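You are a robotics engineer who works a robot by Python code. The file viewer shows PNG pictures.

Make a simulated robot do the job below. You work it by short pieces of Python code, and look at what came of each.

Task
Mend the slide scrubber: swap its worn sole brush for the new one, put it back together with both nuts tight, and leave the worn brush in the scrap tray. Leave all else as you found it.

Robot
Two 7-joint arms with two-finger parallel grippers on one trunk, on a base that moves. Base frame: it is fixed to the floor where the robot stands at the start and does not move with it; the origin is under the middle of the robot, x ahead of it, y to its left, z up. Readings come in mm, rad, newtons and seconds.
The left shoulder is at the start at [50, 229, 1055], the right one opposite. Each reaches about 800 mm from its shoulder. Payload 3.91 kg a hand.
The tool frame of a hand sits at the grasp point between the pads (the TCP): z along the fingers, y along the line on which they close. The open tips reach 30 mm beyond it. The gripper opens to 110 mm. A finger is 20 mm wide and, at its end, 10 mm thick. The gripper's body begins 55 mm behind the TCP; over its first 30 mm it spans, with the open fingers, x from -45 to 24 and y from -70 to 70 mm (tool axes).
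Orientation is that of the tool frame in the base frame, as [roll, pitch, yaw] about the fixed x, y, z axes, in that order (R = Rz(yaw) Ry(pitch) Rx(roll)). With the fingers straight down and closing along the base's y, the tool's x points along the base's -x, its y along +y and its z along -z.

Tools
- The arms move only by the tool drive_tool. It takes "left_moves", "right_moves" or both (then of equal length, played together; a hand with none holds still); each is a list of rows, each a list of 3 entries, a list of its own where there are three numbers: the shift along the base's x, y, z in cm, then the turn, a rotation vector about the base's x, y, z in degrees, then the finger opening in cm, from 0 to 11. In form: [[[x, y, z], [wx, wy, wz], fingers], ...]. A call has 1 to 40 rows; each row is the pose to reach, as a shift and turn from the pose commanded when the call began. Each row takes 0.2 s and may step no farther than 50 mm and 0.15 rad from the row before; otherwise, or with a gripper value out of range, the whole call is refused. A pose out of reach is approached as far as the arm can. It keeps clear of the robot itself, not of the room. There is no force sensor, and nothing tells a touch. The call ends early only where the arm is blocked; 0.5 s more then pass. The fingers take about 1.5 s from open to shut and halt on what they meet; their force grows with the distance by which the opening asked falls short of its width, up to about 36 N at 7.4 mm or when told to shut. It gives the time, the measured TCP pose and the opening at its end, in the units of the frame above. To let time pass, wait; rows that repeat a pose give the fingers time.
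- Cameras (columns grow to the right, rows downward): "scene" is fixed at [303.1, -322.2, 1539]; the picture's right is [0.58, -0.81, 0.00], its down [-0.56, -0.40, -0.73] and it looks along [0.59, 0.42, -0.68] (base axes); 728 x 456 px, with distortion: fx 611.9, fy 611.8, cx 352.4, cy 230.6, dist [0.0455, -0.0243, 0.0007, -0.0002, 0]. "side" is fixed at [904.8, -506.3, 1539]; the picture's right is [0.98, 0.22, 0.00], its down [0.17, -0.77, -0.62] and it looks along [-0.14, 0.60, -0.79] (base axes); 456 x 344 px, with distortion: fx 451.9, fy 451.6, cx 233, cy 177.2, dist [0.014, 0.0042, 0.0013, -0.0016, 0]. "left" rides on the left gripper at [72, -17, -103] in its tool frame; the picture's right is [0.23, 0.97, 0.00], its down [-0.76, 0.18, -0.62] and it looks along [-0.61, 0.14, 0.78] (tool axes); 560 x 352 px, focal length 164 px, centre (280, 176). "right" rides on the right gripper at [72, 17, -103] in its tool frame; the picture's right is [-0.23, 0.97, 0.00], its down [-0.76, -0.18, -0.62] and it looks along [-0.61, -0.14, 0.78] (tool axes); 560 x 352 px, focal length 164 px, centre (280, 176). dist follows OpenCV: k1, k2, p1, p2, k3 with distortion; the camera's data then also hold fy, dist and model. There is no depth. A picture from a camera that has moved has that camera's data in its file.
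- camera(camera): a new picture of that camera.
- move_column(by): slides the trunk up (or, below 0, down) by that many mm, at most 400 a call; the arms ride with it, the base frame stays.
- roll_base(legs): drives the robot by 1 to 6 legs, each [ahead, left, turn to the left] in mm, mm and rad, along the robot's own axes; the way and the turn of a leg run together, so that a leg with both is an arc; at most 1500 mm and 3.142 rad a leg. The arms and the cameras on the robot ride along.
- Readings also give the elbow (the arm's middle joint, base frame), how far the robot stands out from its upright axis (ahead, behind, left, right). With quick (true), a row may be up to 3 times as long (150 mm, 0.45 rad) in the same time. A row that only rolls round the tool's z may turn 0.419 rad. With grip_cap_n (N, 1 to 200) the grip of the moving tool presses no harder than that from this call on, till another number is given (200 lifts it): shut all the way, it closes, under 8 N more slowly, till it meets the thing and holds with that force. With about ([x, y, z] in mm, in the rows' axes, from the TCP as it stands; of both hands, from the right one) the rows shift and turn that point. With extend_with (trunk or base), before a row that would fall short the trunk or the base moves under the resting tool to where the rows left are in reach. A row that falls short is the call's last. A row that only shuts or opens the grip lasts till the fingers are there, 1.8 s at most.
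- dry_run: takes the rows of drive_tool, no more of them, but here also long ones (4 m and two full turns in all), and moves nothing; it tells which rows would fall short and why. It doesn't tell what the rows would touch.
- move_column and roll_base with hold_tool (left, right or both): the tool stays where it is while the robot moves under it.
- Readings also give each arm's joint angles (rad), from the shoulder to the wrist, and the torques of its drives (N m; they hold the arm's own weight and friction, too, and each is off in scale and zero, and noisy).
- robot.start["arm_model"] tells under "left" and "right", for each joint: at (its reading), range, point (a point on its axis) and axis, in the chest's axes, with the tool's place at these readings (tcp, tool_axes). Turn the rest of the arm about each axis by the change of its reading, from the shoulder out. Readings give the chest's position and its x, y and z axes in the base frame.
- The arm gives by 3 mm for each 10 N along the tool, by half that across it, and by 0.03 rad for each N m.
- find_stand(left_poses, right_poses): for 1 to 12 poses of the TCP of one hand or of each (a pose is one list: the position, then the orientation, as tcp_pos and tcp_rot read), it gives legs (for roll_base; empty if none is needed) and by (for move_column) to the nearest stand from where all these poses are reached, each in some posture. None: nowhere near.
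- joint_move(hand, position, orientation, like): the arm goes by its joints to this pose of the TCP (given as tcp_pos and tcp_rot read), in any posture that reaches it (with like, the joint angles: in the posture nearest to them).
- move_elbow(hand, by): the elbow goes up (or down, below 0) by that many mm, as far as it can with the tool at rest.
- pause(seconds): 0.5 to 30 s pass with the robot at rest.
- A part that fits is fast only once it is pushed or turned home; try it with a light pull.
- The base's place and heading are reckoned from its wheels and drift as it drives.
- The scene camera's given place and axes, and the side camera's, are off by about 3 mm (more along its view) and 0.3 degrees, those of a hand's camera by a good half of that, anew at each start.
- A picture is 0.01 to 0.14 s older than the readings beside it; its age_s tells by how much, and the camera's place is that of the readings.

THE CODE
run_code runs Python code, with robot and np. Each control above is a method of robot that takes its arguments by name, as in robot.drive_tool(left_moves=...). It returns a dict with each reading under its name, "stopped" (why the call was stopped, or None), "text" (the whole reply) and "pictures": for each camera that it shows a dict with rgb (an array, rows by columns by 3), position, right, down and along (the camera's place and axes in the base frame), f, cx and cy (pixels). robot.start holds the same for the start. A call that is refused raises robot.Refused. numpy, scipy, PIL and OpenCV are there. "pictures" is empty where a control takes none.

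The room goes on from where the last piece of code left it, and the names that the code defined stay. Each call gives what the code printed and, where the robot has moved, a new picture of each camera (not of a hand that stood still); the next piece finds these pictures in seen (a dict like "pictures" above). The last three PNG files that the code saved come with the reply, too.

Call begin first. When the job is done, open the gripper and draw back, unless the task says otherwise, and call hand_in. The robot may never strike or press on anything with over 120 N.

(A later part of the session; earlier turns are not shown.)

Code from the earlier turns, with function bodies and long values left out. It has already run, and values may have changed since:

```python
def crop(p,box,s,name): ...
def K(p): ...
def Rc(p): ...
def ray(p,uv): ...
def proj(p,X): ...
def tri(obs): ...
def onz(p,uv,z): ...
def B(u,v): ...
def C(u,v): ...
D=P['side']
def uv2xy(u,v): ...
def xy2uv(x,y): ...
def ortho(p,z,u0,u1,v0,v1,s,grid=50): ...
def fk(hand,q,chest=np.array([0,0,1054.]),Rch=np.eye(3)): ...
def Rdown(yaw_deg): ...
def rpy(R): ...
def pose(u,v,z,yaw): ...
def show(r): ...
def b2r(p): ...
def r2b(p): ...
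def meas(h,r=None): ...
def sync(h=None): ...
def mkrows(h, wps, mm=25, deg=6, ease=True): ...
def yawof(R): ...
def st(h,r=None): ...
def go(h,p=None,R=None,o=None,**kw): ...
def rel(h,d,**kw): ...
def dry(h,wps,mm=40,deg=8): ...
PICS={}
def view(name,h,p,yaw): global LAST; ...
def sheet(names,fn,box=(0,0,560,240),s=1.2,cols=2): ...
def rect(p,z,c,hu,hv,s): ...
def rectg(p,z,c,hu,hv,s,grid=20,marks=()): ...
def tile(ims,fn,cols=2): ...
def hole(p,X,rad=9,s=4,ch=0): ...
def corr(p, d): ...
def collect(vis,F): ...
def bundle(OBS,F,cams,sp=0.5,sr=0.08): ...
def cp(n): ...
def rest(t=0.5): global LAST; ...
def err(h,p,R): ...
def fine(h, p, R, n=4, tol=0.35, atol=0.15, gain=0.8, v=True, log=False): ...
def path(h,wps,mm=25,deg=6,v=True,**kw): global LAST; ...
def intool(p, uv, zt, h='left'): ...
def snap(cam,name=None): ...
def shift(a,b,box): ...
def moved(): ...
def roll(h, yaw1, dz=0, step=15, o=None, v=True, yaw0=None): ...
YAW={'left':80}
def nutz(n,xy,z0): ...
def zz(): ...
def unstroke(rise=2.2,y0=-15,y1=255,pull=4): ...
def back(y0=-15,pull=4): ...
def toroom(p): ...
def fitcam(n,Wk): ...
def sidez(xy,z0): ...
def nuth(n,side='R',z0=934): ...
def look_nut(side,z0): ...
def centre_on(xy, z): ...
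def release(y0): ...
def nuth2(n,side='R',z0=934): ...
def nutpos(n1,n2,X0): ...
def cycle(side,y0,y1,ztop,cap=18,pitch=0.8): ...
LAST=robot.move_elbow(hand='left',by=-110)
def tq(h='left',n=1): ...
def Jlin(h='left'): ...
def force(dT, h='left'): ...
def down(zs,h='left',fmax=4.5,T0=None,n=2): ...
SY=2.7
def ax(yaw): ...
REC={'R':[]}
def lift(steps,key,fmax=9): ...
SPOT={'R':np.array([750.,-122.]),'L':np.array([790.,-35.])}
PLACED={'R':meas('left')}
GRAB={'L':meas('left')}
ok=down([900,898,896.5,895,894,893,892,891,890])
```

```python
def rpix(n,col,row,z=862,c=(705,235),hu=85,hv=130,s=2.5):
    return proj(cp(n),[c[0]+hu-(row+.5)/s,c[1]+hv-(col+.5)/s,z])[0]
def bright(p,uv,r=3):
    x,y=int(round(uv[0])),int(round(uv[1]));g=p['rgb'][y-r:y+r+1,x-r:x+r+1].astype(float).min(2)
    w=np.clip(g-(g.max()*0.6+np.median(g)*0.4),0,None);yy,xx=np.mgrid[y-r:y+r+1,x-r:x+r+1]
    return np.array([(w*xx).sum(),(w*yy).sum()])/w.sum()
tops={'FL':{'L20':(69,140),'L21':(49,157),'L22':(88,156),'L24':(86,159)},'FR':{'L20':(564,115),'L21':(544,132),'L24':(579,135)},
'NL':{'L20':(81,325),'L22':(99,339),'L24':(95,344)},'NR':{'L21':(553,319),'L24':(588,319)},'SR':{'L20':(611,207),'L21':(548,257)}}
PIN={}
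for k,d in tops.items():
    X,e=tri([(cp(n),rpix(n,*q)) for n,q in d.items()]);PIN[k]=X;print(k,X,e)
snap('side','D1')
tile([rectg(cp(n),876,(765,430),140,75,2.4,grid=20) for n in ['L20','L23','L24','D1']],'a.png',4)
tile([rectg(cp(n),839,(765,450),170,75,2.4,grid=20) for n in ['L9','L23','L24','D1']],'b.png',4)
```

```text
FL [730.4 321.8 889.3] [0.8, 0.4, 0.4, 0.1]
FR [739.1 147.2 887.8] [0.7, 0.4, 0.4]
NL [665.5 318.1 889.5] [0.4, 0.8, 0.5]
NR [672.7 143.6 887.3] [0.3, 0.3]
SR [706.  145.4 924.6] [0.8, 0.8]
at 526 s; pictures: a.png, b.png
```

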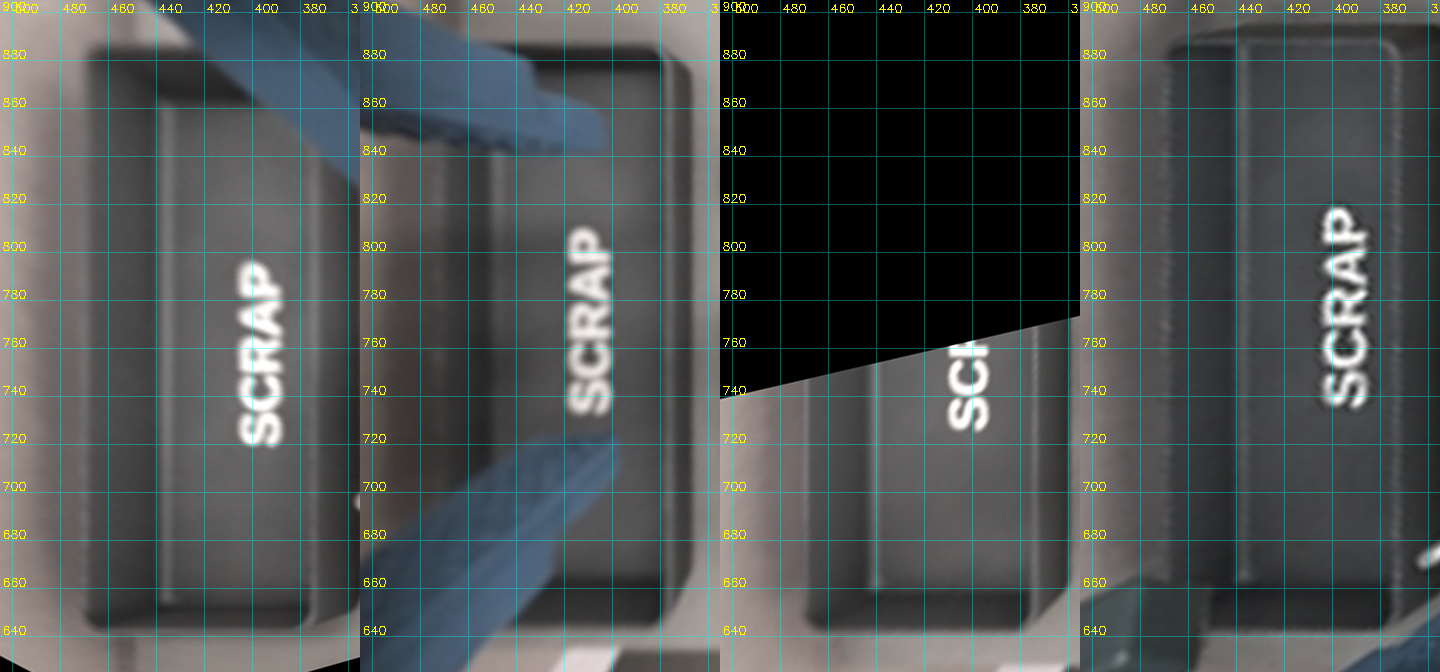

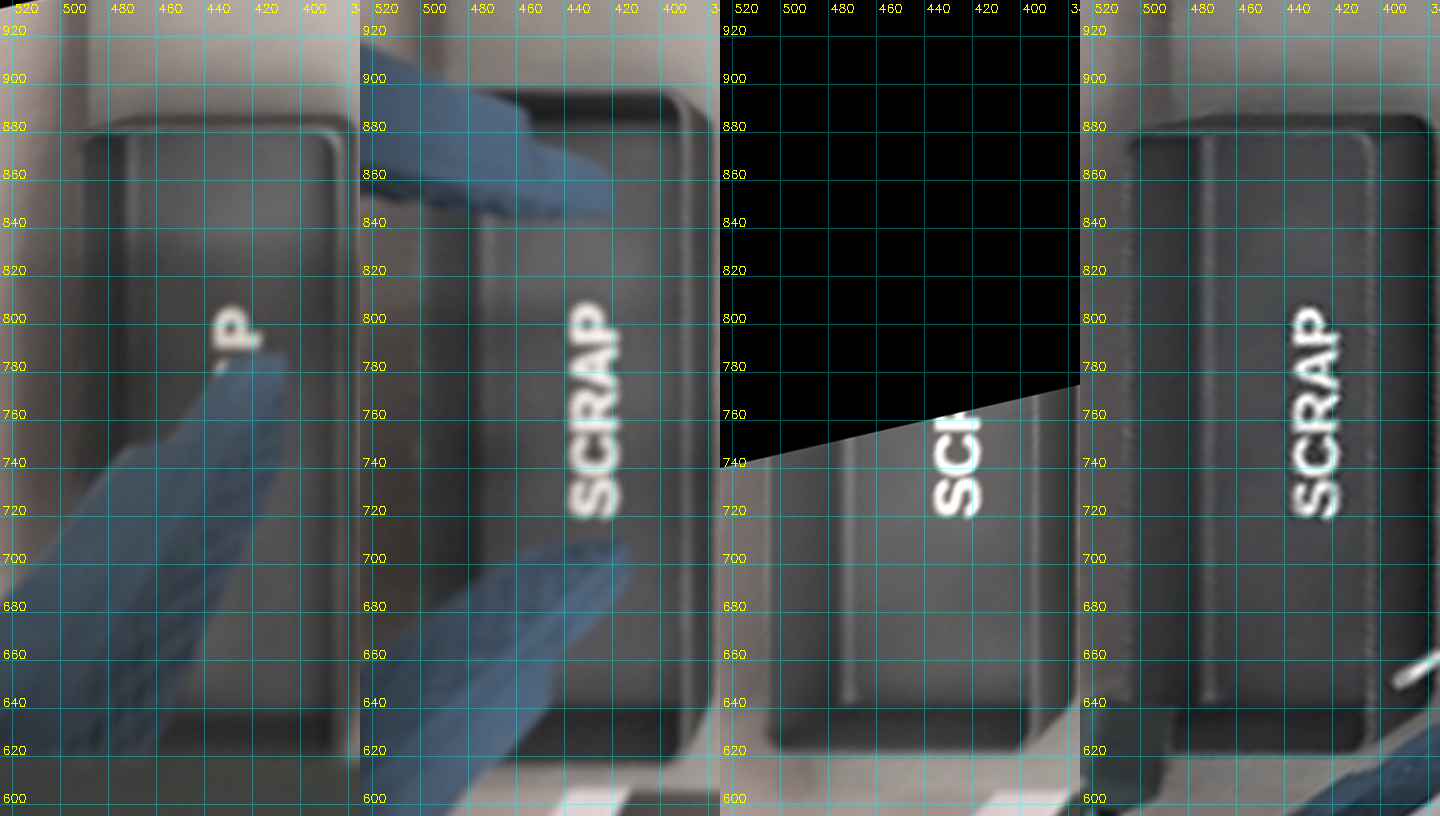

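```python
SY=2.8;eu,ev=ax(SY)
WC=(PIN['FL'][:2]+PIN['FR'][:2])/2
go('left',[*WC,980],Rdown(90+SY),5.4);YAW['left']=90+SY
go('left',[*WC,922],mm=12,v=False);fine('left',[*WC,922],Rdown(90+SY),n=3,tol=0.6,atol=0.3,gain=0.6)
snap('left','La');crop(PICS['La'],(190,0,400,220),4.5,'a.png')
ok=down([916,912,908,904,901,898,896,895])
snap('left','Lb');crop(PICS['Lb'],(190,0,400,220),4.5,'b.png')
crop(snap('side'),(160,130,270,240),8,'c.png')
```

```text
left p [732.1 231.3 980. ] yaw 92.7 z [-0.004, -0.001, -1.0] op 54.1 elb [ 489.  403. 1128.] q [1.78, 1.42, -1.62, 2.07, -1.46, 1.7, -0.85] tq [7.46, -2.18, 6.47, -0.7, 0.04, -0.05, -0.06] 
left p [735.4 234.1 921. ] yaw 93.0 z [0.001, 0.005, -1.0] op 54.1 elb [ 488.  404. 1122.] q [1.67, 1.43, -1.7, 2.09, -1.58, 1.54, -0.85] tq [7.22, -0.05, 6.07, -0.02, 0.09, 0.05, -0.01] 
cmd 916.0 [734.9 234.2 916.6] F [ 0.1 -0.  -0.2]
cmd 912.0 [735.1 236.3 911.4] F [0.1 0.  0. ]
cmd 908.0 [735.8 232.9 907.8] F [ 0.1  0.  -1.1]
cmd 904.0 [735.  233.9 902.6] F [0.3 0.4 0.6]
cmd 901.0 [736.1 235.1 900.3] F [ 0.   0.3 -0.5]
cmd 898.0 [736.3 234.5 897.4] F [ 0.2  0.2 -0.1]
cmd 896.0 [734.9 234.3 896. ] F [ 0.1 -0.   0.1]
cmd 895.0 [734.7 234.9 894.2] F [-0.1  0.2 -0.6]
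at 550 s; pictures: scene, left, side, a.png, b.png, c.png
```

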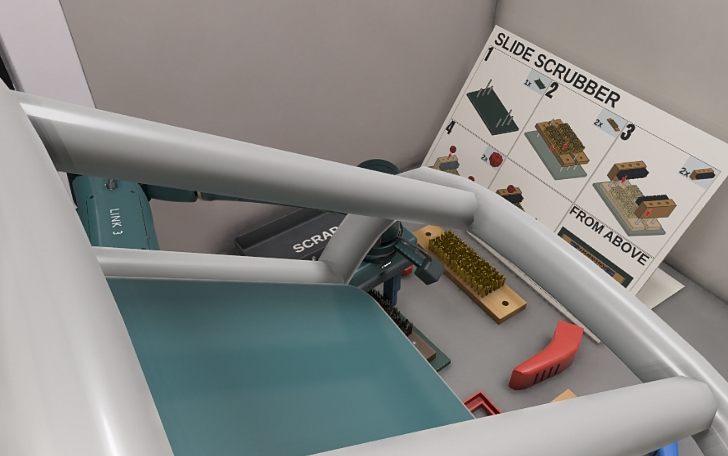

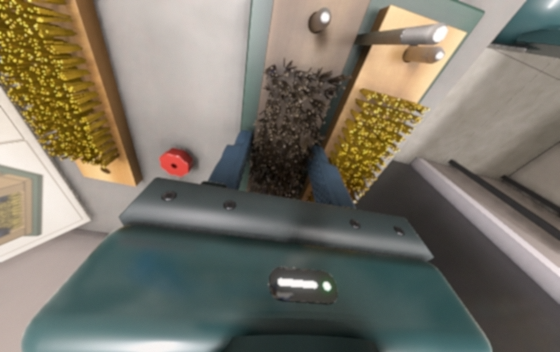

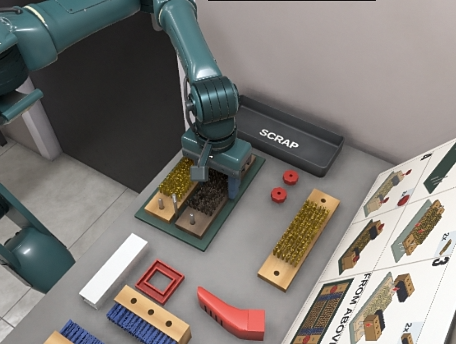

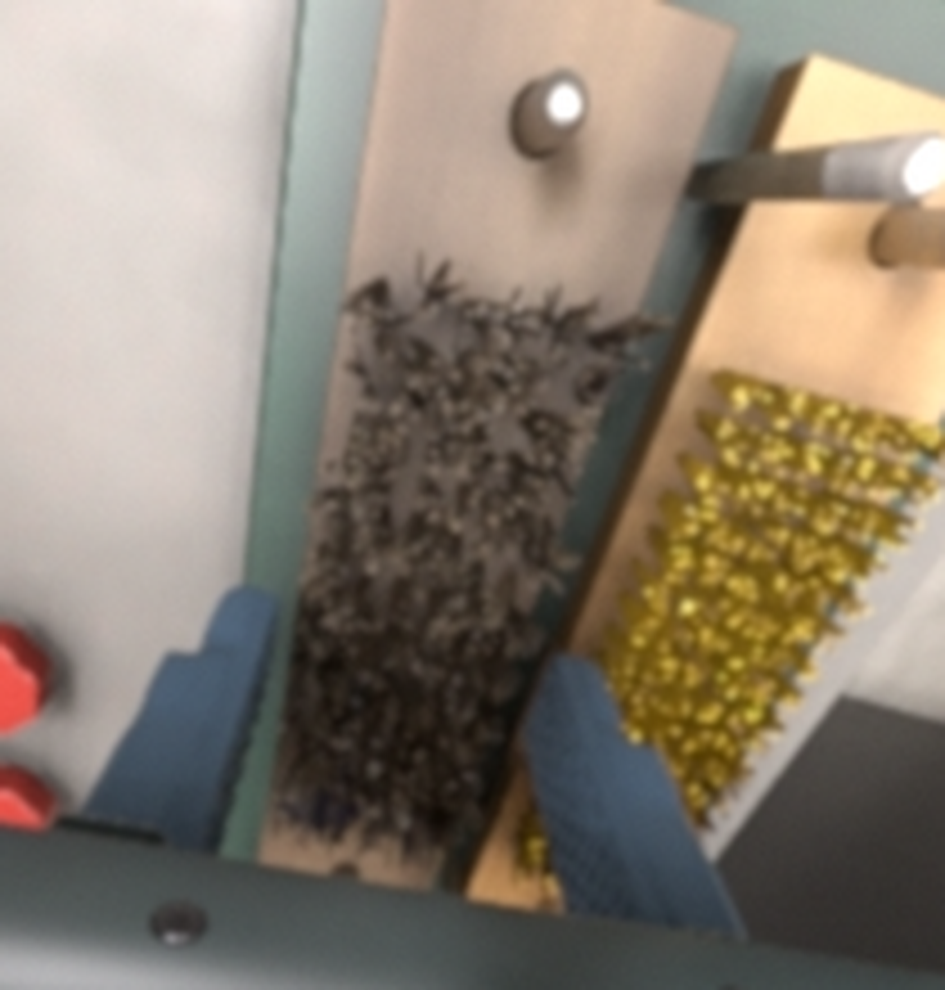

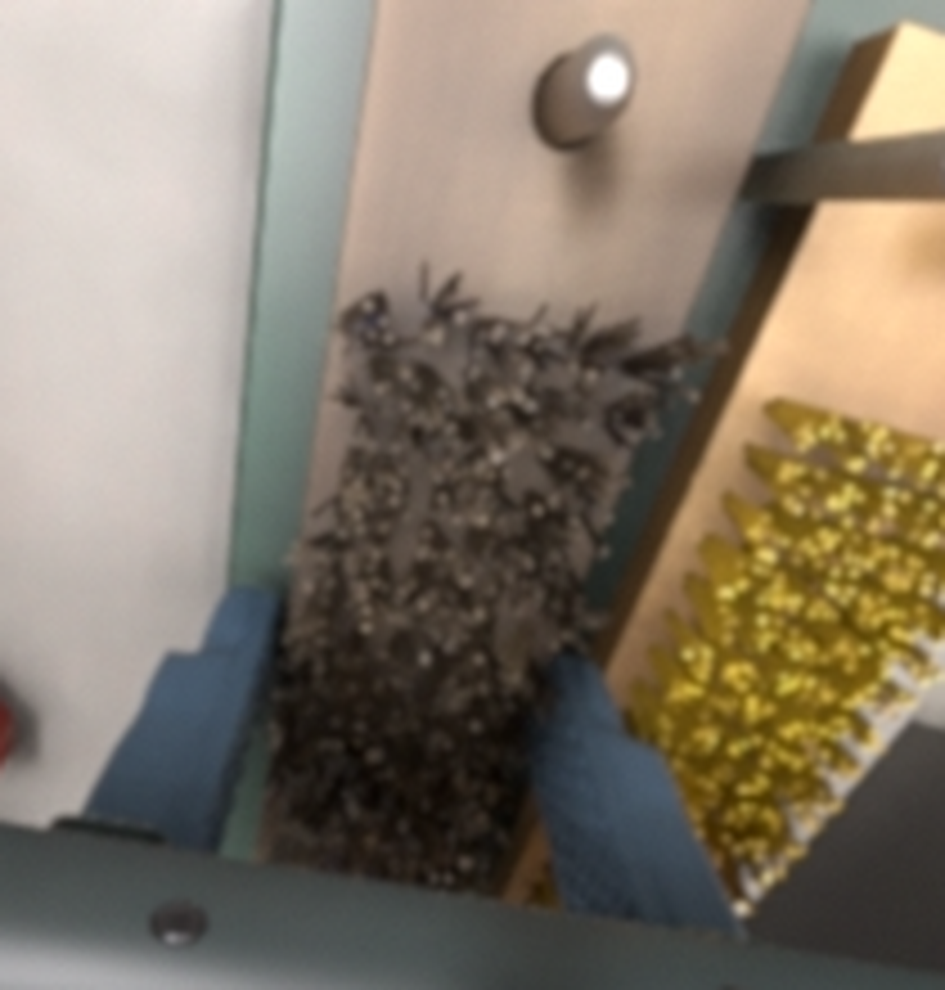

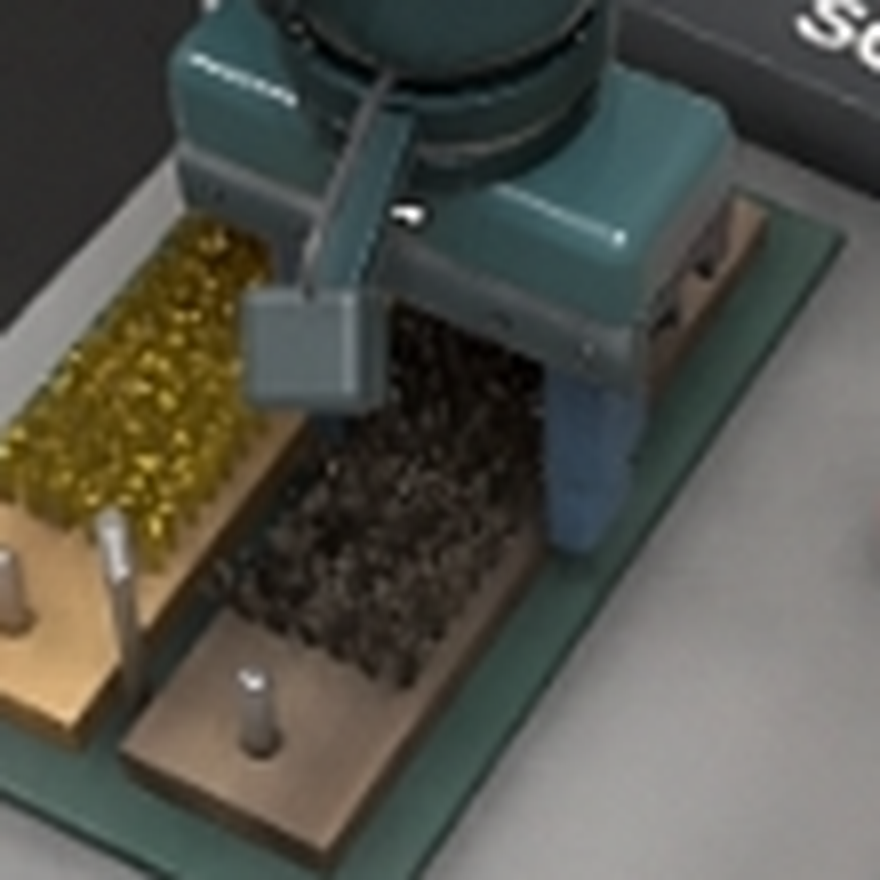

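```python
T0=tq(n=3)
go('left',o=3.0,v=False,grip_cap_n=5);rest(1);st('left');print(force(tq(n=2)-T0))
if LAST['left_opening']>35:
    go('left',o=0,v=False,grip_cap_n=200);rest(1);st('left');print(force(tq(n=2)-T0))
snap('left','W0');crop(PICS['W0'],(190,0,400,220),4.5,'b.png')
```

```text
left p [734.3 235.1 894.2] yaw 92.8 z [-0.001, -0.0, -1.0] op 46.1 elb [ 489.  403. 1117.] q [1.61, 1.42, -1.73, 2.08, -1.62, 1.47, -0.85] tq [8.18, -0.43, 6.78, -0.44, -0.34, -0.56, -0.07] 
[-3.4 -0.4  0.1]
left p [734.4 235.1 894.3] yaw 93.0 z [-0.003, 0.002, -1.0] op 45.3 elb [ 489.  403. 1117.] q [1.61, 1.42, -1.73, 2.08, -1.62, 1.47, -0.85] tq [8.07, -0.57, 6.33, -0.73, -0.34, -0.5, -0.15] 
[-3.1 -0.4 -0.3]
at 556 s; pictures: scene, left, side, b.png
```

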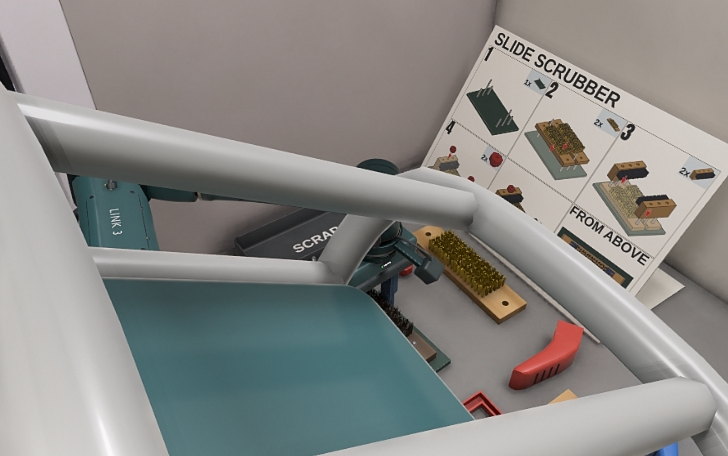

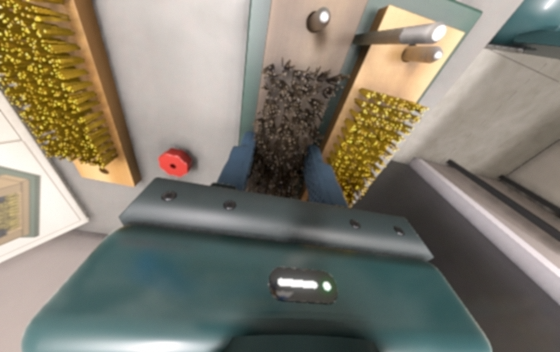

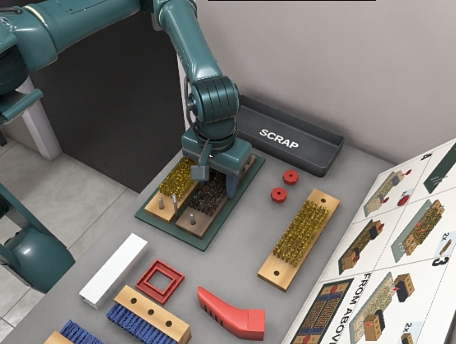

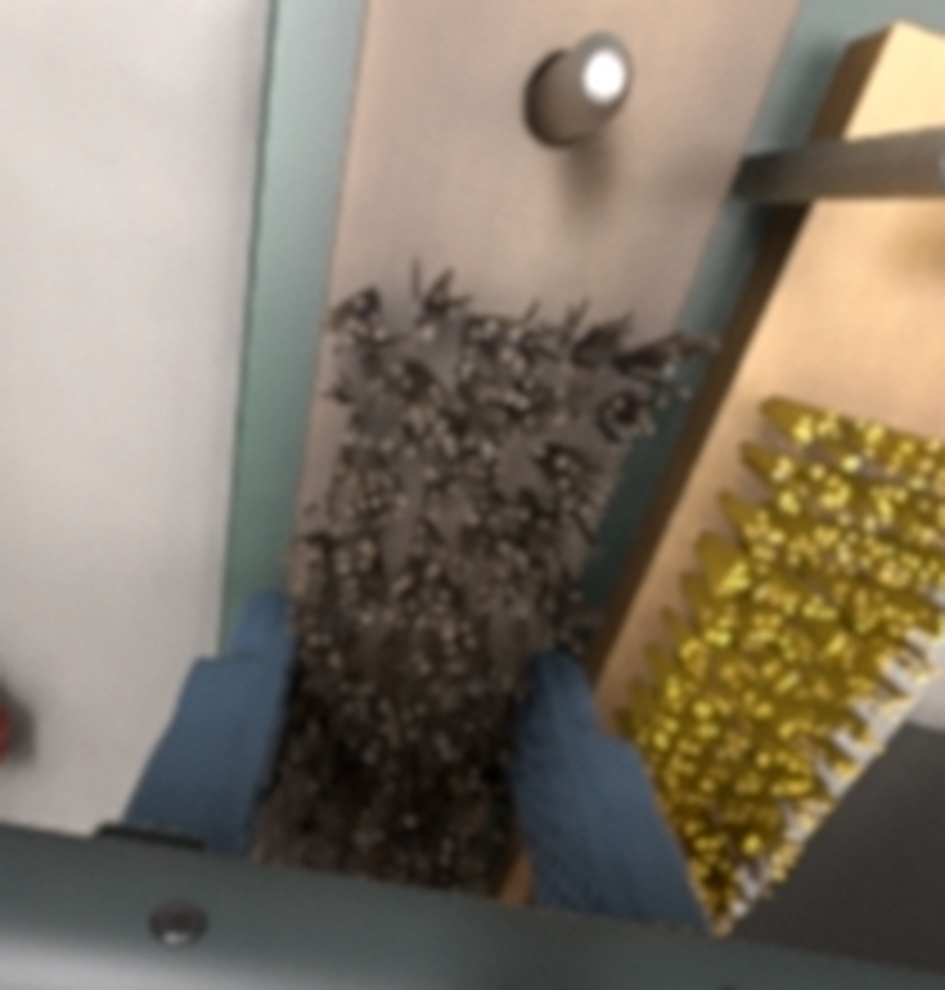

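```python
rel('left',[-1.0,0,0],v=False);rest();st('left');print(force(tq(n=2)-T0));GRAB['W']=meas('left')
def moved():
    s=snap('side');return shift(DREF,s,(128,205,150,225)),shift(DREF,s,(195,238,215,256)),shift(DREF,s,(255,150,272,168))
DREF=D
print(moved())
ok=lift([3,5,8,8,6,6,6,6],'W',fmax=7)
sheet(['W0']+[r[0] for r in REC['W']],'a.png',box=(260,0,420,110),s=2.7,cols=3)
crop(snap('side'),(150,110,280,250),7,'c.png')
```

```text
left p [735.7 233.9 893.2] yaw 93.0 z [0.001, 0.001, -1.0] op 45.3 elb [ 488.  407. 1120.] q [1.61, 1.42, -1.73, 2.08, -1.62, 1.47, -0.85] tq [7.52, -0.27, 5.58, -0.12, 0.08, 0.0, -0.09] 
[-0.2 -0.3  0.6]
(([-0.09, 0.32], 0.829), ([0.39, -0.0], 0.91), ([0.02, 0.28], 0.955))
[734.  232.2 896.7] yaw 92.96 [0.001, 0.001] op 45.3 F [ 0.1  0.2 -1.3] (([-0.08, 0.32], 0.83), ([0.41, -0.02], 0.912), ([0.02, 0.24], 0.966))
[733.2 234.1 902. ] yaw 92.96 [0.001, 0.001] op 45.3 F [-0.5  0.  -1.5] (([-0.07, 0.31], 0.828), ([0.4, -0.02], 0.909), ([-0.0, 0.18], 0.978))
[732.8 233.8 911.3] yaw 92.96 [0.001, 0.001] op 45.3 F [ 0.1  0.6 -1.8] (([-0.04, 0.33], 0.829), ([0.55, -0.04], 0.994), ([0.01, 0.15], 0.978))
[733.8 234.4 919.2] yaw 92.96 [0.001, 0.001] op 45.3 F [-0.2  0.2 -1.6] (([-0.06, 0.35], 0.829), ([0.62, 0.0], 0.989), ([0.11, 0.17], 0.967))
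[733.7 234.7 923.9] yaw 92.96 [0.001, 0.001] op 45.3 F [-0.6  0.2 -1.6] (([-0.08, 0.32], 0.829), ([0.68, 0.06], 0.977), ([0.23, 0.2], 0.932))
[735.7 233.7 929.6] yaw 92.96 [0.001, 0.001] op 45.3 F [-0.3  0.4 -1.8] (([-0.04, 0.32], 0.83), ([0.69, 0.09], 0.967), ([0.26, 0.22], 0.92))
[734.8 233.8 936.8] yaw 92.96 [0.001, 0.001] op 45.3 F [-0.4 -0.1 -2.2] (([-0.04, 0.35], 0.831), ([0.69, 0.11], 0.963), ([0.35, 0.22], 0.875))
[734.2 235.3 943.5] yaw 92.96 [0.001, 0.001] op 45.3 F [-0.1  0.2 -1.5] (([-0.04, 0.33], 0.83), ([0.69, 0.14], 0.947), ([0.41, 0.27], 0.836))
at 568 s; pictures: scene, left, side, a.png, c.png
```

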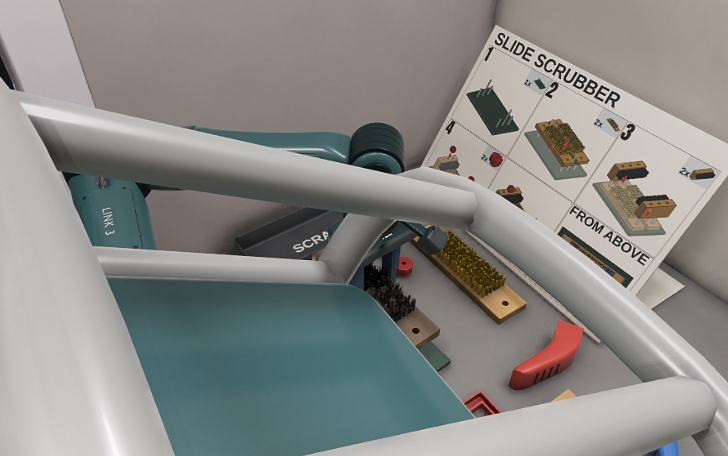

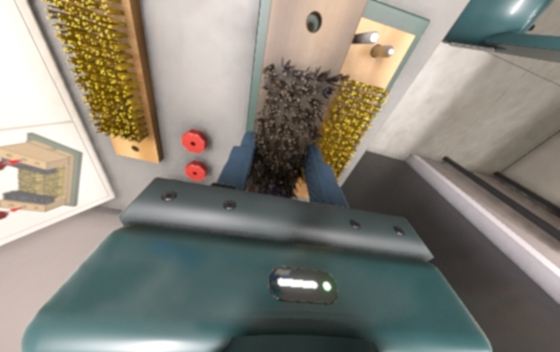

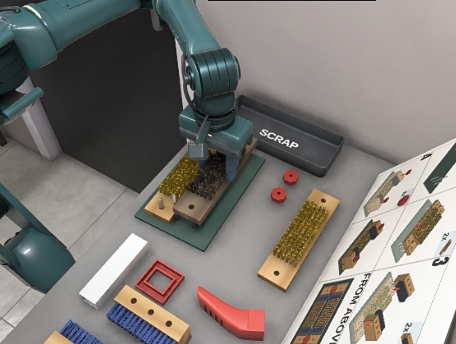

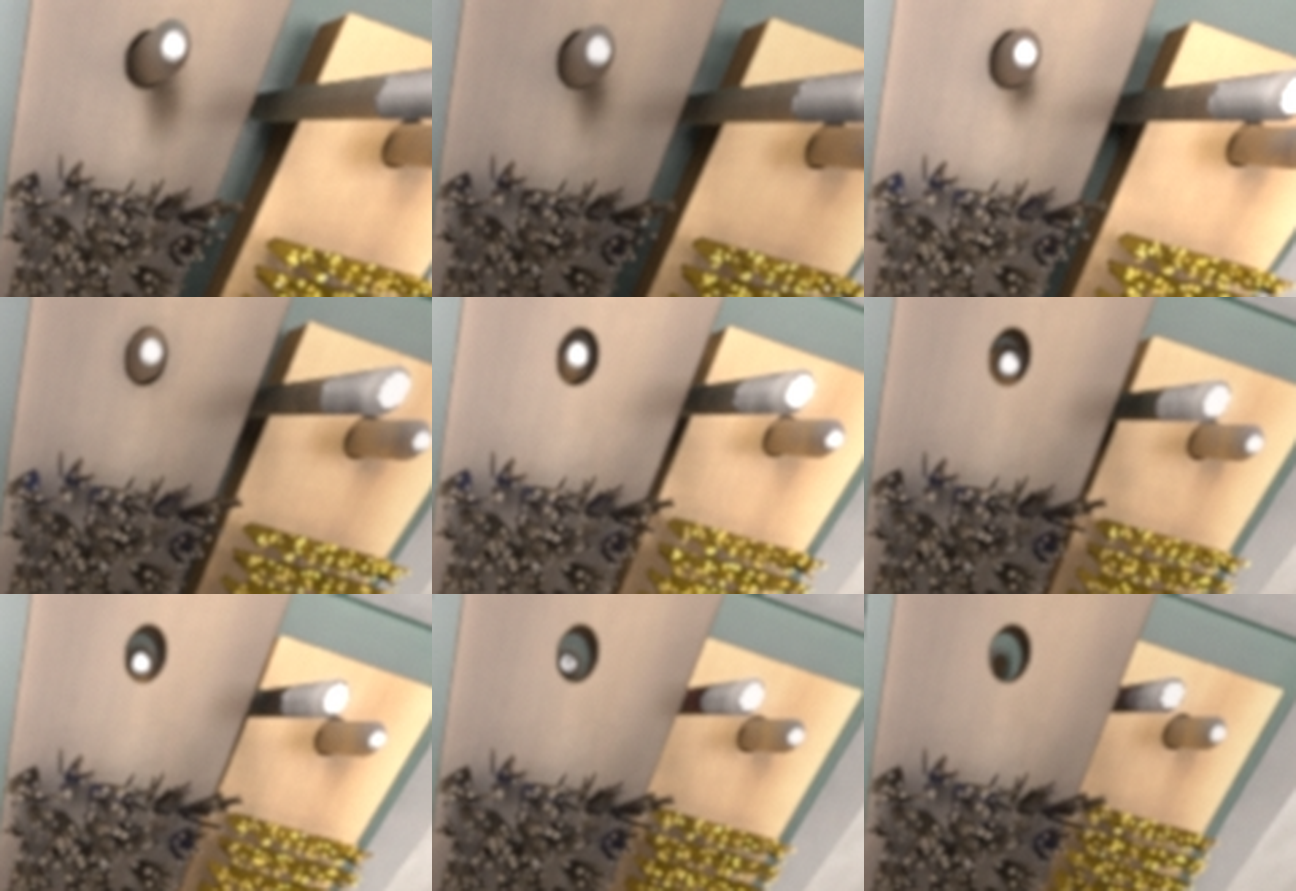

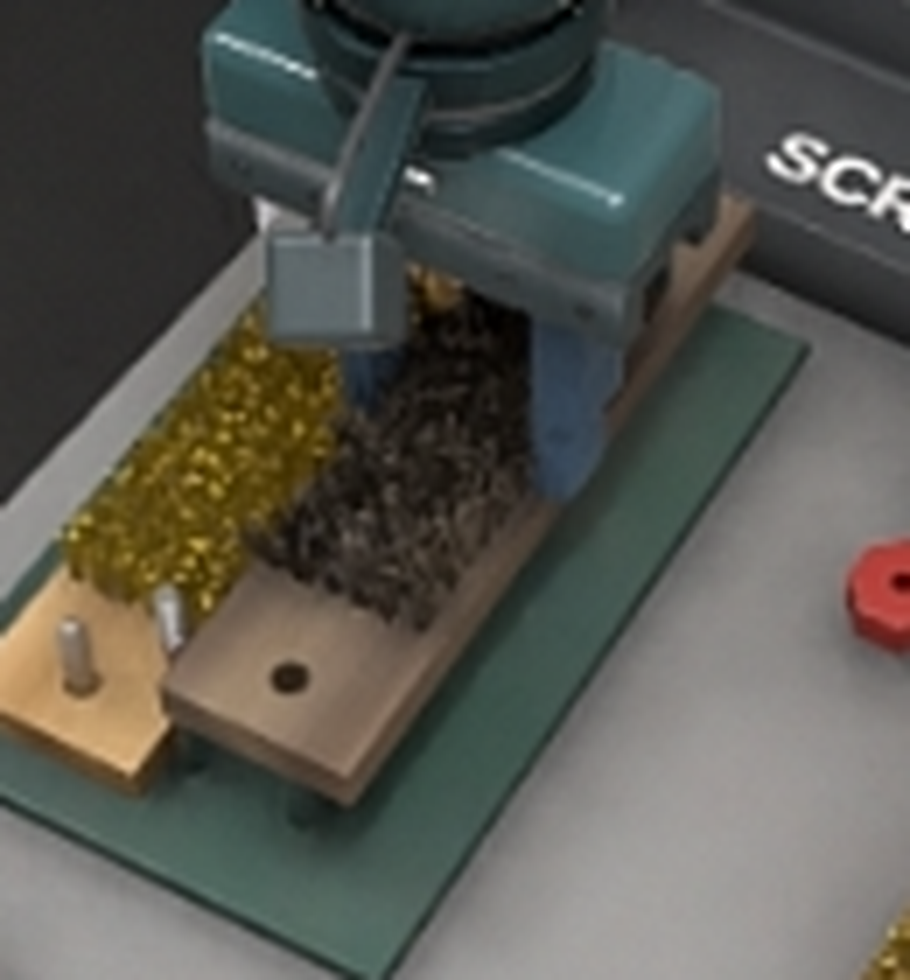

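```python
rel('left',[5,0,8],mm=4,v=False);rel('left',[5,0,50],mm=10)
go('left',[764,250,1000],Rdown(180),mm=10,deg=6);YAW['left']=180
go('left',[764,380,1000],mm=15)
fine('left',[764,380,1000],Rdown(180),n=1,tol=0.7,atol=0.3,gain=0.6);print(LAST['stands out'])
go('left',[764,410,960],mm=8);rest();snap('left','La');print(LAST['stands out'])
crop(snap('side'),(200,0,400,200),5,'c.png')
```

```text
left p [ 743.7  233.8 1000.9] yaw 93.0 z [0.003, 0.001, -1.0] op 45.3 elb [ 499.  399. 1133.] q [1.76, 1.38, -1.54, 2.02, -1.44, 1.76, -0.86] tq [8.23, -1.4, 5.73, -0.85, 0.17, -0.02, -0.05] 
left p [ 764.2  249.8 1000. ] yaw -179.8 z [-0.004, 0.002, -1.0] op 45.3 elb [ 509.  398. 1138.] q [1.7, 1.35, -1.49, 1.92, -1.47, 1.76, 0.59] tq [8.81, -0.85, 6.27, -0.79, 0.09, -0.1, -0.08] 
left p [ 765.6  382.5 1000.1] yaw -180.0 z [-0.003, 0.005, -1.0] op 45.3 elb [ 471.  405. 1129.] q [1.66, 1.48, -1.45, 1.62, -1.56, 1.77, 0.15] tq [7.4, -1.0, 6.28, -0.03, 0.02, -0.05, -0.15] 
left p [762.3 379.6 999.8] yaw -180.0 z [-0.003, 0.006, -1.0] op 45.3 elb [ 470.  405. 1129.] q [1.66, 1.48, -1.45, 1.64, -1.55, 1.78, 0.17] tq [8.06, -0.69, 6.37, -0.76, 0.11, 0.04, -0.11] 
[490.0, 295.0, 587.0, 491.0]
left p [762.8 408.6 960. ] yaw -180.0 z [-0.003, 0.006, -1.0] op 45.3 elb [ 466.  406. 1126.] q [1.58, 1.5, -1.49, 1.56, -1.58, 1.66, 0.07] tq [8.52, -0.28, 6.66, -0.2, 0.08, 0.11, -0.03] 
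[490.0, 295.0, 596.0, 491.0]
at 580 s; pictures: scene, left, side, c.png
```

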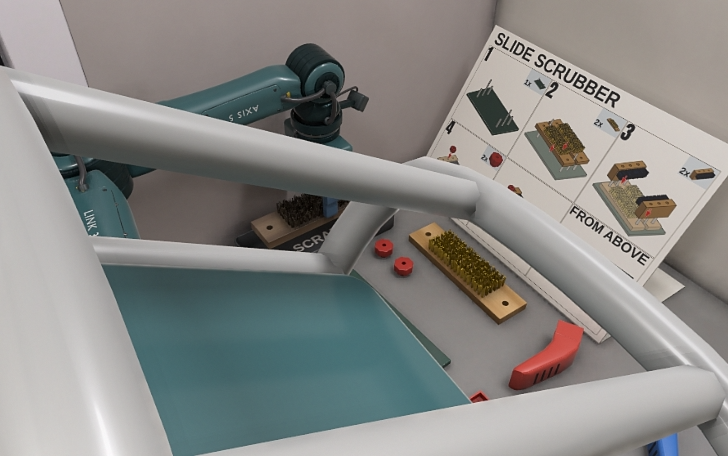

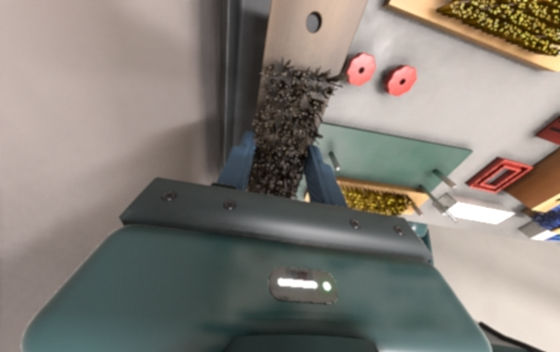

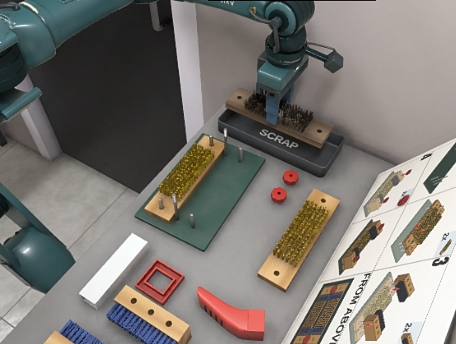

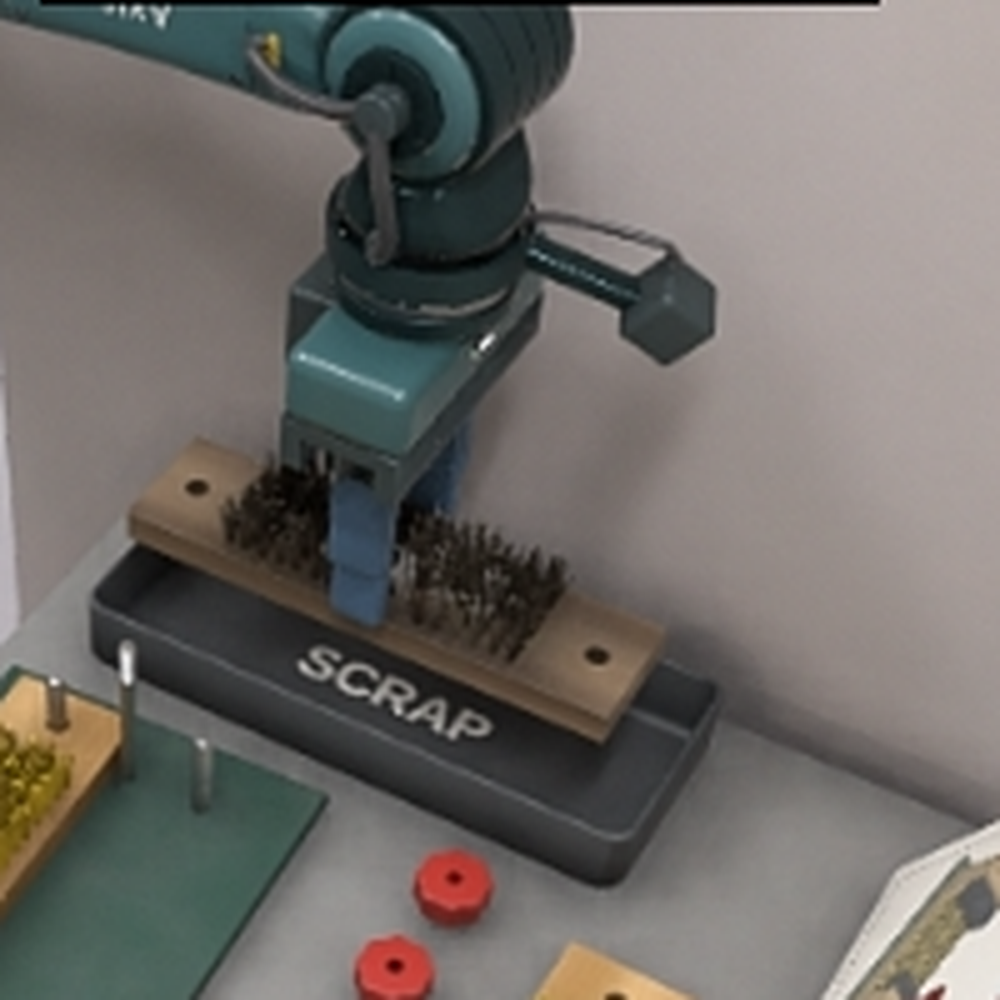

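```python
go('left',[764.5,419,935],mm=6,v=False);fine('left',[764.5,419,935],Rdown(180),n=2,tol=0.8,atol=0.35,gain=0.6);print(LAST['stands out'])
ok=down([928,923,918,910,902,897,894,892,890,888.5,887,885.5,884])
snap('left','La');crop(snap('side'),(200,50,380,200),5,'c.png');st('left')
```

```text
left p [764.1 419.  934.6] yaw -180.0 z [0.001, -0.007, -1.0] op 45.3 elb [ 466.  408. 1122.] q [1.53, 1.5, -1.51, 1.52, -1.57, 1.58, 0.03] tq [8.01, 0.91, 6.07, -0.38, 0.11, -0.02, -0.14] 
[492.0, 295.0, 608.0, 491.0]
cmd 928.0 [765.  419.4 927.9] F [-0.1 -0.1 -0.4]
cmd 923.0 [762.8 418.9 921. ] F [ 0.1  0.  -0.6]
cmd 918.0 [763.6 418.7 917.9] F [ 0.1  0.1 -0.6]
cmd 910.0 [762.1 418.1 910.5] F [ 0.3 -0.2 -1.1]
cmd 902.0 [764.9 418.9 902.8] F [ 0.2  0.2 -0.7]
cmd 897.0 [765.5 418.7 897.6] F [ 0.1 -0.2 -1.6]
cmd 894.0 [765.4 418.9 894.2] F [ 0.3 -0.1 -0.9]
cmd 892.0 [765.7 417.5 892.9] F [ 0.7 -0.3 -1.4]
cmd 890.0 [764.3 420.  890.3] F [ 0.2 -0.6 -1.2]
cmd 888.5 [764.4 418.3 889. ] F [ 0.2 -0.5 -0.4]
cmd 887.0 [765.3 418.8 887.9] F [-0.6  0.3  3.5]
cmd 885.5 [764.7 417.9 888. ] F [0.2 0.5 4.7]
left p [764.7 417.9 888. ] yaw 180.0 z [-0.002, -0.002, -1.0] op 45.3 elb [ 466.  406. 1118.] q [1.43, 1.49, -1.56, 1.51, -1.57, 1.44, 0.03] tq [6.04, 1.85, 5.11, 0.07, 0.35, -0.04, -0.07]
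at 606 s; pictures: scene, left, side, c.png
```

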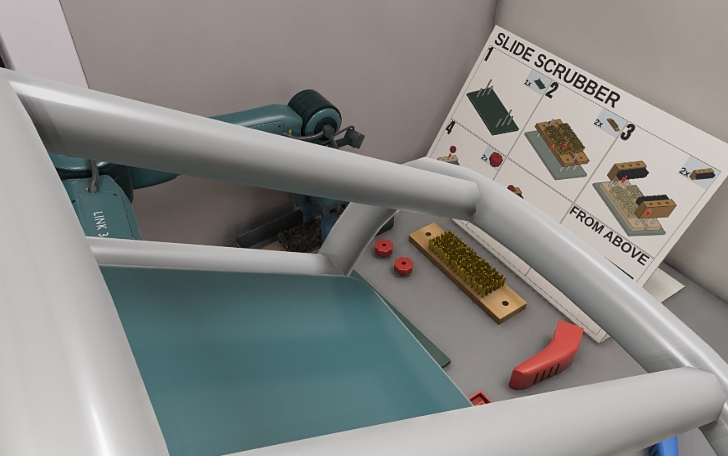

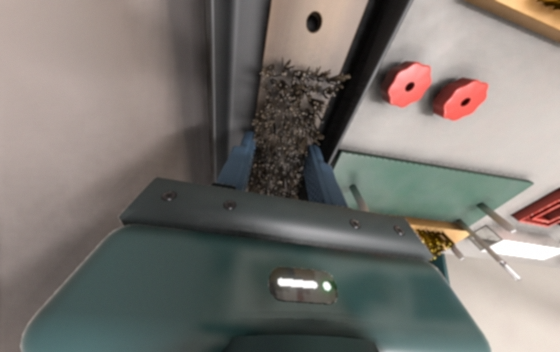

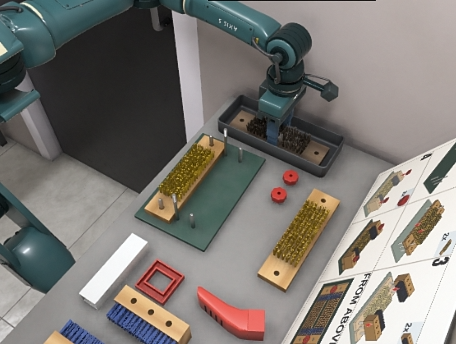

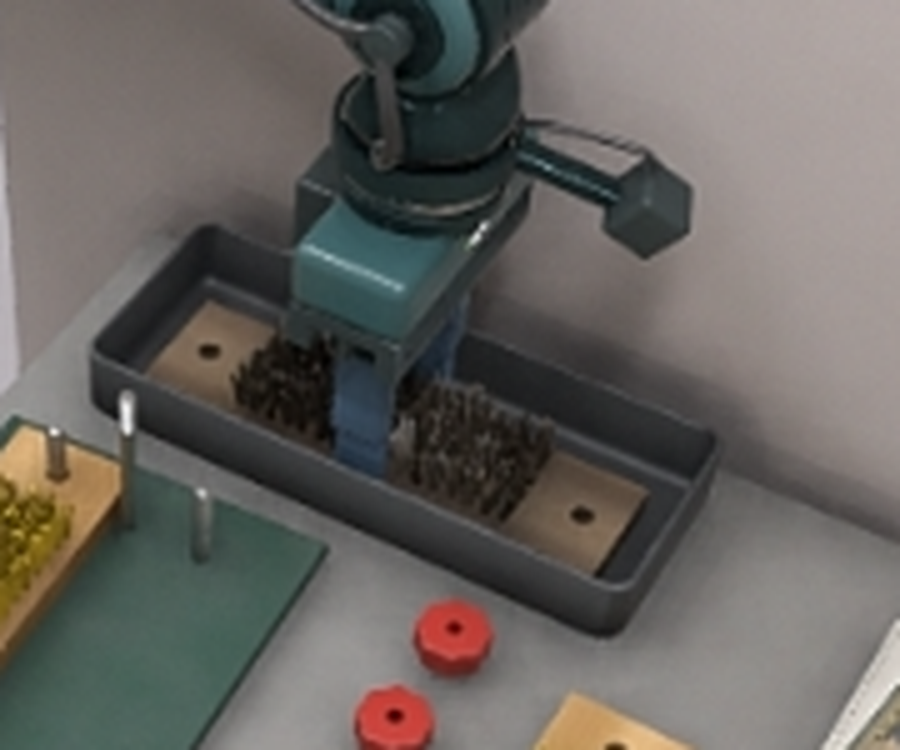

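```python
rel('left',[0,0,2],v=False);go('left',o=5.05,v=False);rest();st('left')
rel('left',[0,0,25],mm=5,v=False);rel('left',[0,-10,50],mm=12,v=False)
go('left',[800,300,1000],Rdown(150),6.0,mm=20)
view('L25','left',[880,240,985],135)
NY=-0.9
view('L26','left',[911,233,960],90+NY);YAW['left']=90+NY
view('L27','left',[911,300,970],90+NY)
view('L28','left',[890,233,970],180)
F2={'newL':[912,320.5,854],'newR':[909.5,145.4,854]}
for k,ns in (('newL',['L27','L28','L25','L26']),('newR',['L26','L25','L28'])):
    obs=[]
    for n in ns:
        uv=proj(cp(n),F2[k])[0]
        h=hole(cp(n),F2[k]) if 8<uv[1]<190 else None
        print(k,n,uv,None if h is None else (h[1],round(h[2],1)))
sheet(['L25','L26','L27','L28'],'a.png')
```

```text
left p [764.3 417.8 888.6] yaw 180.0 z [-0.001, -0.002, -1.0] op 50.5 elb [ 468.  407. 1115.] q [1.43, 1.49, -1.56, 1.51, -1.57, 1.44, 0.03] tq [7.14, 1.95, 6.2, -0.33, 0.16, -0.01, -0.11] 
left p [ 801.7  301.2 1000.7] yaw 149.8 z [0.001, 0.001, -1.0] op 60.4 elb [ 521.  392. 1132.] q [1.61, 1.32, -1.43, 1.69, -1.54, 1.75, -0.14] tq [9.12, -0.2, 6.85, -0.17, 0.18, 0.05, -0.01] 
left p [878.4 241.  985.6] yaw 135.1 z [-0.002, 0.001, -1.0] op 60.4 elb [ 606.  351. 1134.] q [1.58, 1.01, -1.44, 1.46, -1.58, 1.72, -0.34] tq [12.33, 0.46, 6.19, 0.36, 0.12, -0.01, -0.07] 
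left p [911.6 232.4 961.5] yaw 89.4 z [-0.002, 0.002, -1.0] op 60.4 elb [ 628.  329. 1124.] q [1.54, 0.91, -1.44, 1.31, -1.62, 1.67, -1.18] tq [14.43, 1.03, 5.89, 0.33, 0.14, 0.04, -0.05] 
left p [909.4 298.7 971.9] yaw 88.9 z [-0.004, 0.002, -1.0] op 60.4 elb [ 615.  341. 1128.] q [1.56, 0.97, -1.43, 1.18, -1.63, 1.69, -1.37] tq [14.1, -0.22, 5.6, 0.2, 0.11, -0.01, -0.05] 
left p [889.9 233.4 970.4] yaw -179.8 z [-0.002, 0.001, -1.0] op 60.4 elb [ 610.  345. 1129.] q [1.53, 0.98, -1.43, 1.42, -1.61, 1.68, 0.45] tq [13.26, 1.06, 6.21, 0.25, 0.13, 0.05, -0.16] 
newL L27 [275.5 130.7] (array([912.7, 320.8]), np.float64(7.7))
newL L28 [212.3  81.2] (array([913.5, 320.9]), np.float64(7.9))
newL L25 [223.2 124. ] (array([914.8, 320.6]), np.float64(7.6))
newL L26 [268.2 171.6] (array([913. , 320.2]), np.float64(7.0))
newR L26 [302.2  29.4] (array([910.1, 146.2]), np.float64(8.3))
newR L25 [339.7  44.8] (array([911.6, 145.8]), np.float64(8.2))
newR L28 [347.7 117.5] (array([910.3, 146.5]), np.float64(7.0))
at 622 s; pictures: scene, left, side, a.png
```

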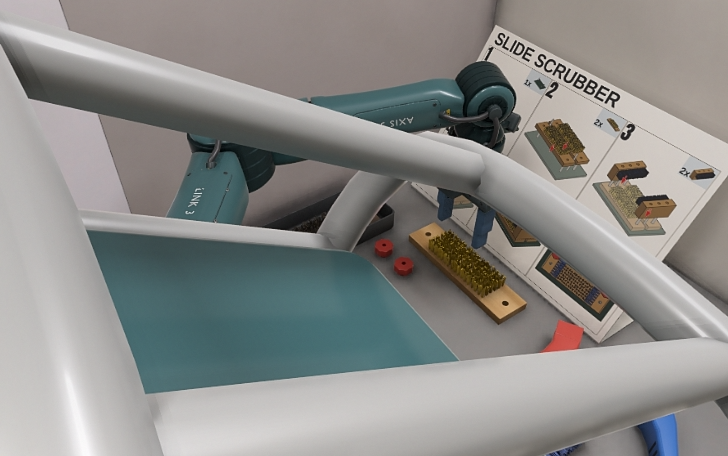

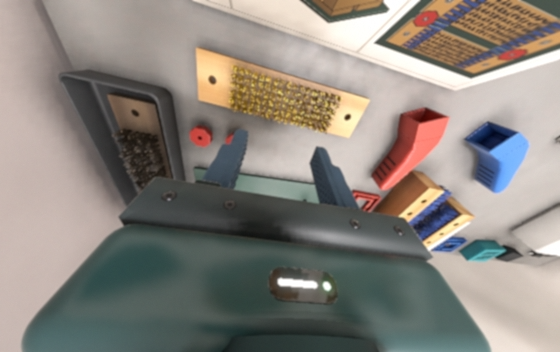

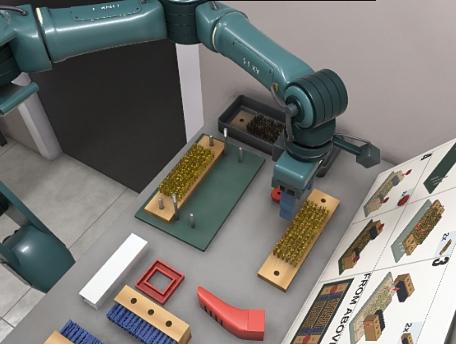

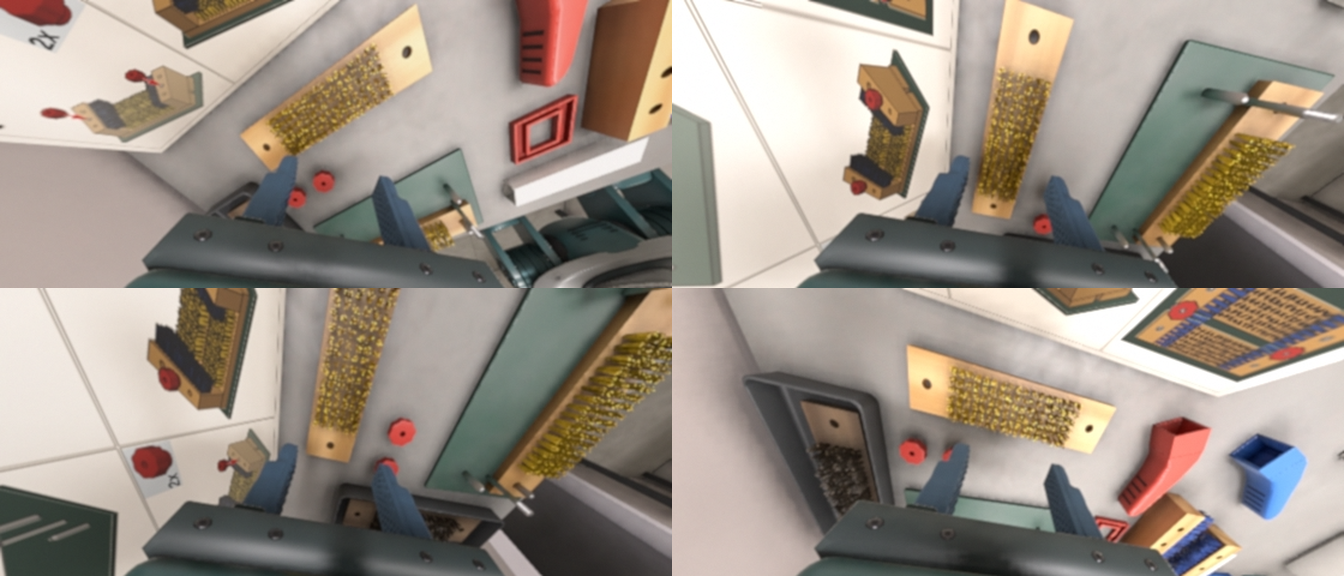

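```python
print(LAST['chest position'])
NC=np.array([911.6,233.4]);NY=-1.0
go('left',[*NC,960],Rdown(90+NY),5.8,v=False);YAW['left']=90+NY
go('left',[*NC,915],mm=10,v=False);fine('left',[*NC,915],Rdown(90+NY),n=3,tol=0.6,atol=0.25,gain=0.6)
ok=down([908,901,895,890,887])
fine('left',[*NC,887],Rdown(90+NY),n=3,tol=0.6,atol=0.25,gain=0.6)
T0=tq(n=3)
go('left',o=3.0,v=False,grip_cap_n=6);rest(1);st('left');print(force(tq(n=2)-T0))
go('left',o=0,v=False,grip_cap_n=200);rest(1);st('left');print(force(tq(n=2)-T0));GRAB['N']=meas('left')
snap('left','N0')
rel('left',[0,0,10],mm=3,v=False);rel('left',[0,0,30],mm=8);rest();snap('left','N1')
sheet(['W0','N0','N1'],'a.png',box=(220,0,380,200),s=2.8,cols=3)
```

```text
[304.6, -244.0, 1134.2]
left p [912.2 233.6 914.7] yaw 89.1 z [0.001, 0.003, -1.0] op 58.3 elb [ 628.  331. 1109.] q [1.43, 0.91, -1.44, 1.29, -1.66, 1.57, -1.19] tq [14.47, 1.16, 6.01, 0.26, 0.13, 0.04, -0.09] 
cmd 908.0 [912.7 232.4 908.3] F [ 0.1  0.3 -0. ]
cmd 901.0 [912.  233.5 901. ] F [ 0.1  0.2 -0.1]
cmd 895.0 [910.3 232.8 894.9] F [ 0.1  0.3 -0.3]
cmd 890.0 [912.2 232.7 887.6] F [ 0.2 -0.  -0.1]
cmd 887.0 [911.6 230.9 887.1] F [ 0.2  0.1 -0.6]
left p [911.5 232.2 886.4] yaw 89.2 z [0.001, 0.002, -1.0] op 58.3 elb [ 630.  331. 1101.] q [1.43, 0.9, -1.51, 1.29, -1.64, 1.49, -1.19] tq [13.99, 1.81, 6.0, 0.49, 0.13, -0.03, -0.07] 
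left p [911.5 232.2 886.4] yaw 89.2 z [0.001, 0.002, -1.0] op 46.0 elb [ 630.  331. 1101.] q [1.43, 0.9, -1.51, 1.29, -1.64, 1.49, -1.19] tq [13.76, 1.2, 6.0, 0.02, 0.2, 0.06, -0.09] 
[0.3 0.1 0.4]
left p [911.5 232.2 886.4] yaw 89.2 z [0.001, 0.002, -1.0] op 45.1 elb [ 630.  331. 1101.] q [1.43, 0.9, -1.51, 1.29, -1.64, 1.49, -1.19] tq [13.83, 1.0, 6.26, 0.24, 0.14, -0.08, -0.04] 
[-0.1  0.1  0.4]
left p [913.2 232.2 926.6] yaw 89.2 z [-0.002, 0.002, -1.0] op 45.1 elb [ 630.  328. 1112.] q [1.5, 0.9, -1.49, 1.29, -1.62, 1.58, -1.19] tq [15.76, 1.72, 6.05, 0.35, 0.17, 0.14, 0.01]
at 651 s; pictures: scene, left, side, a.png
```

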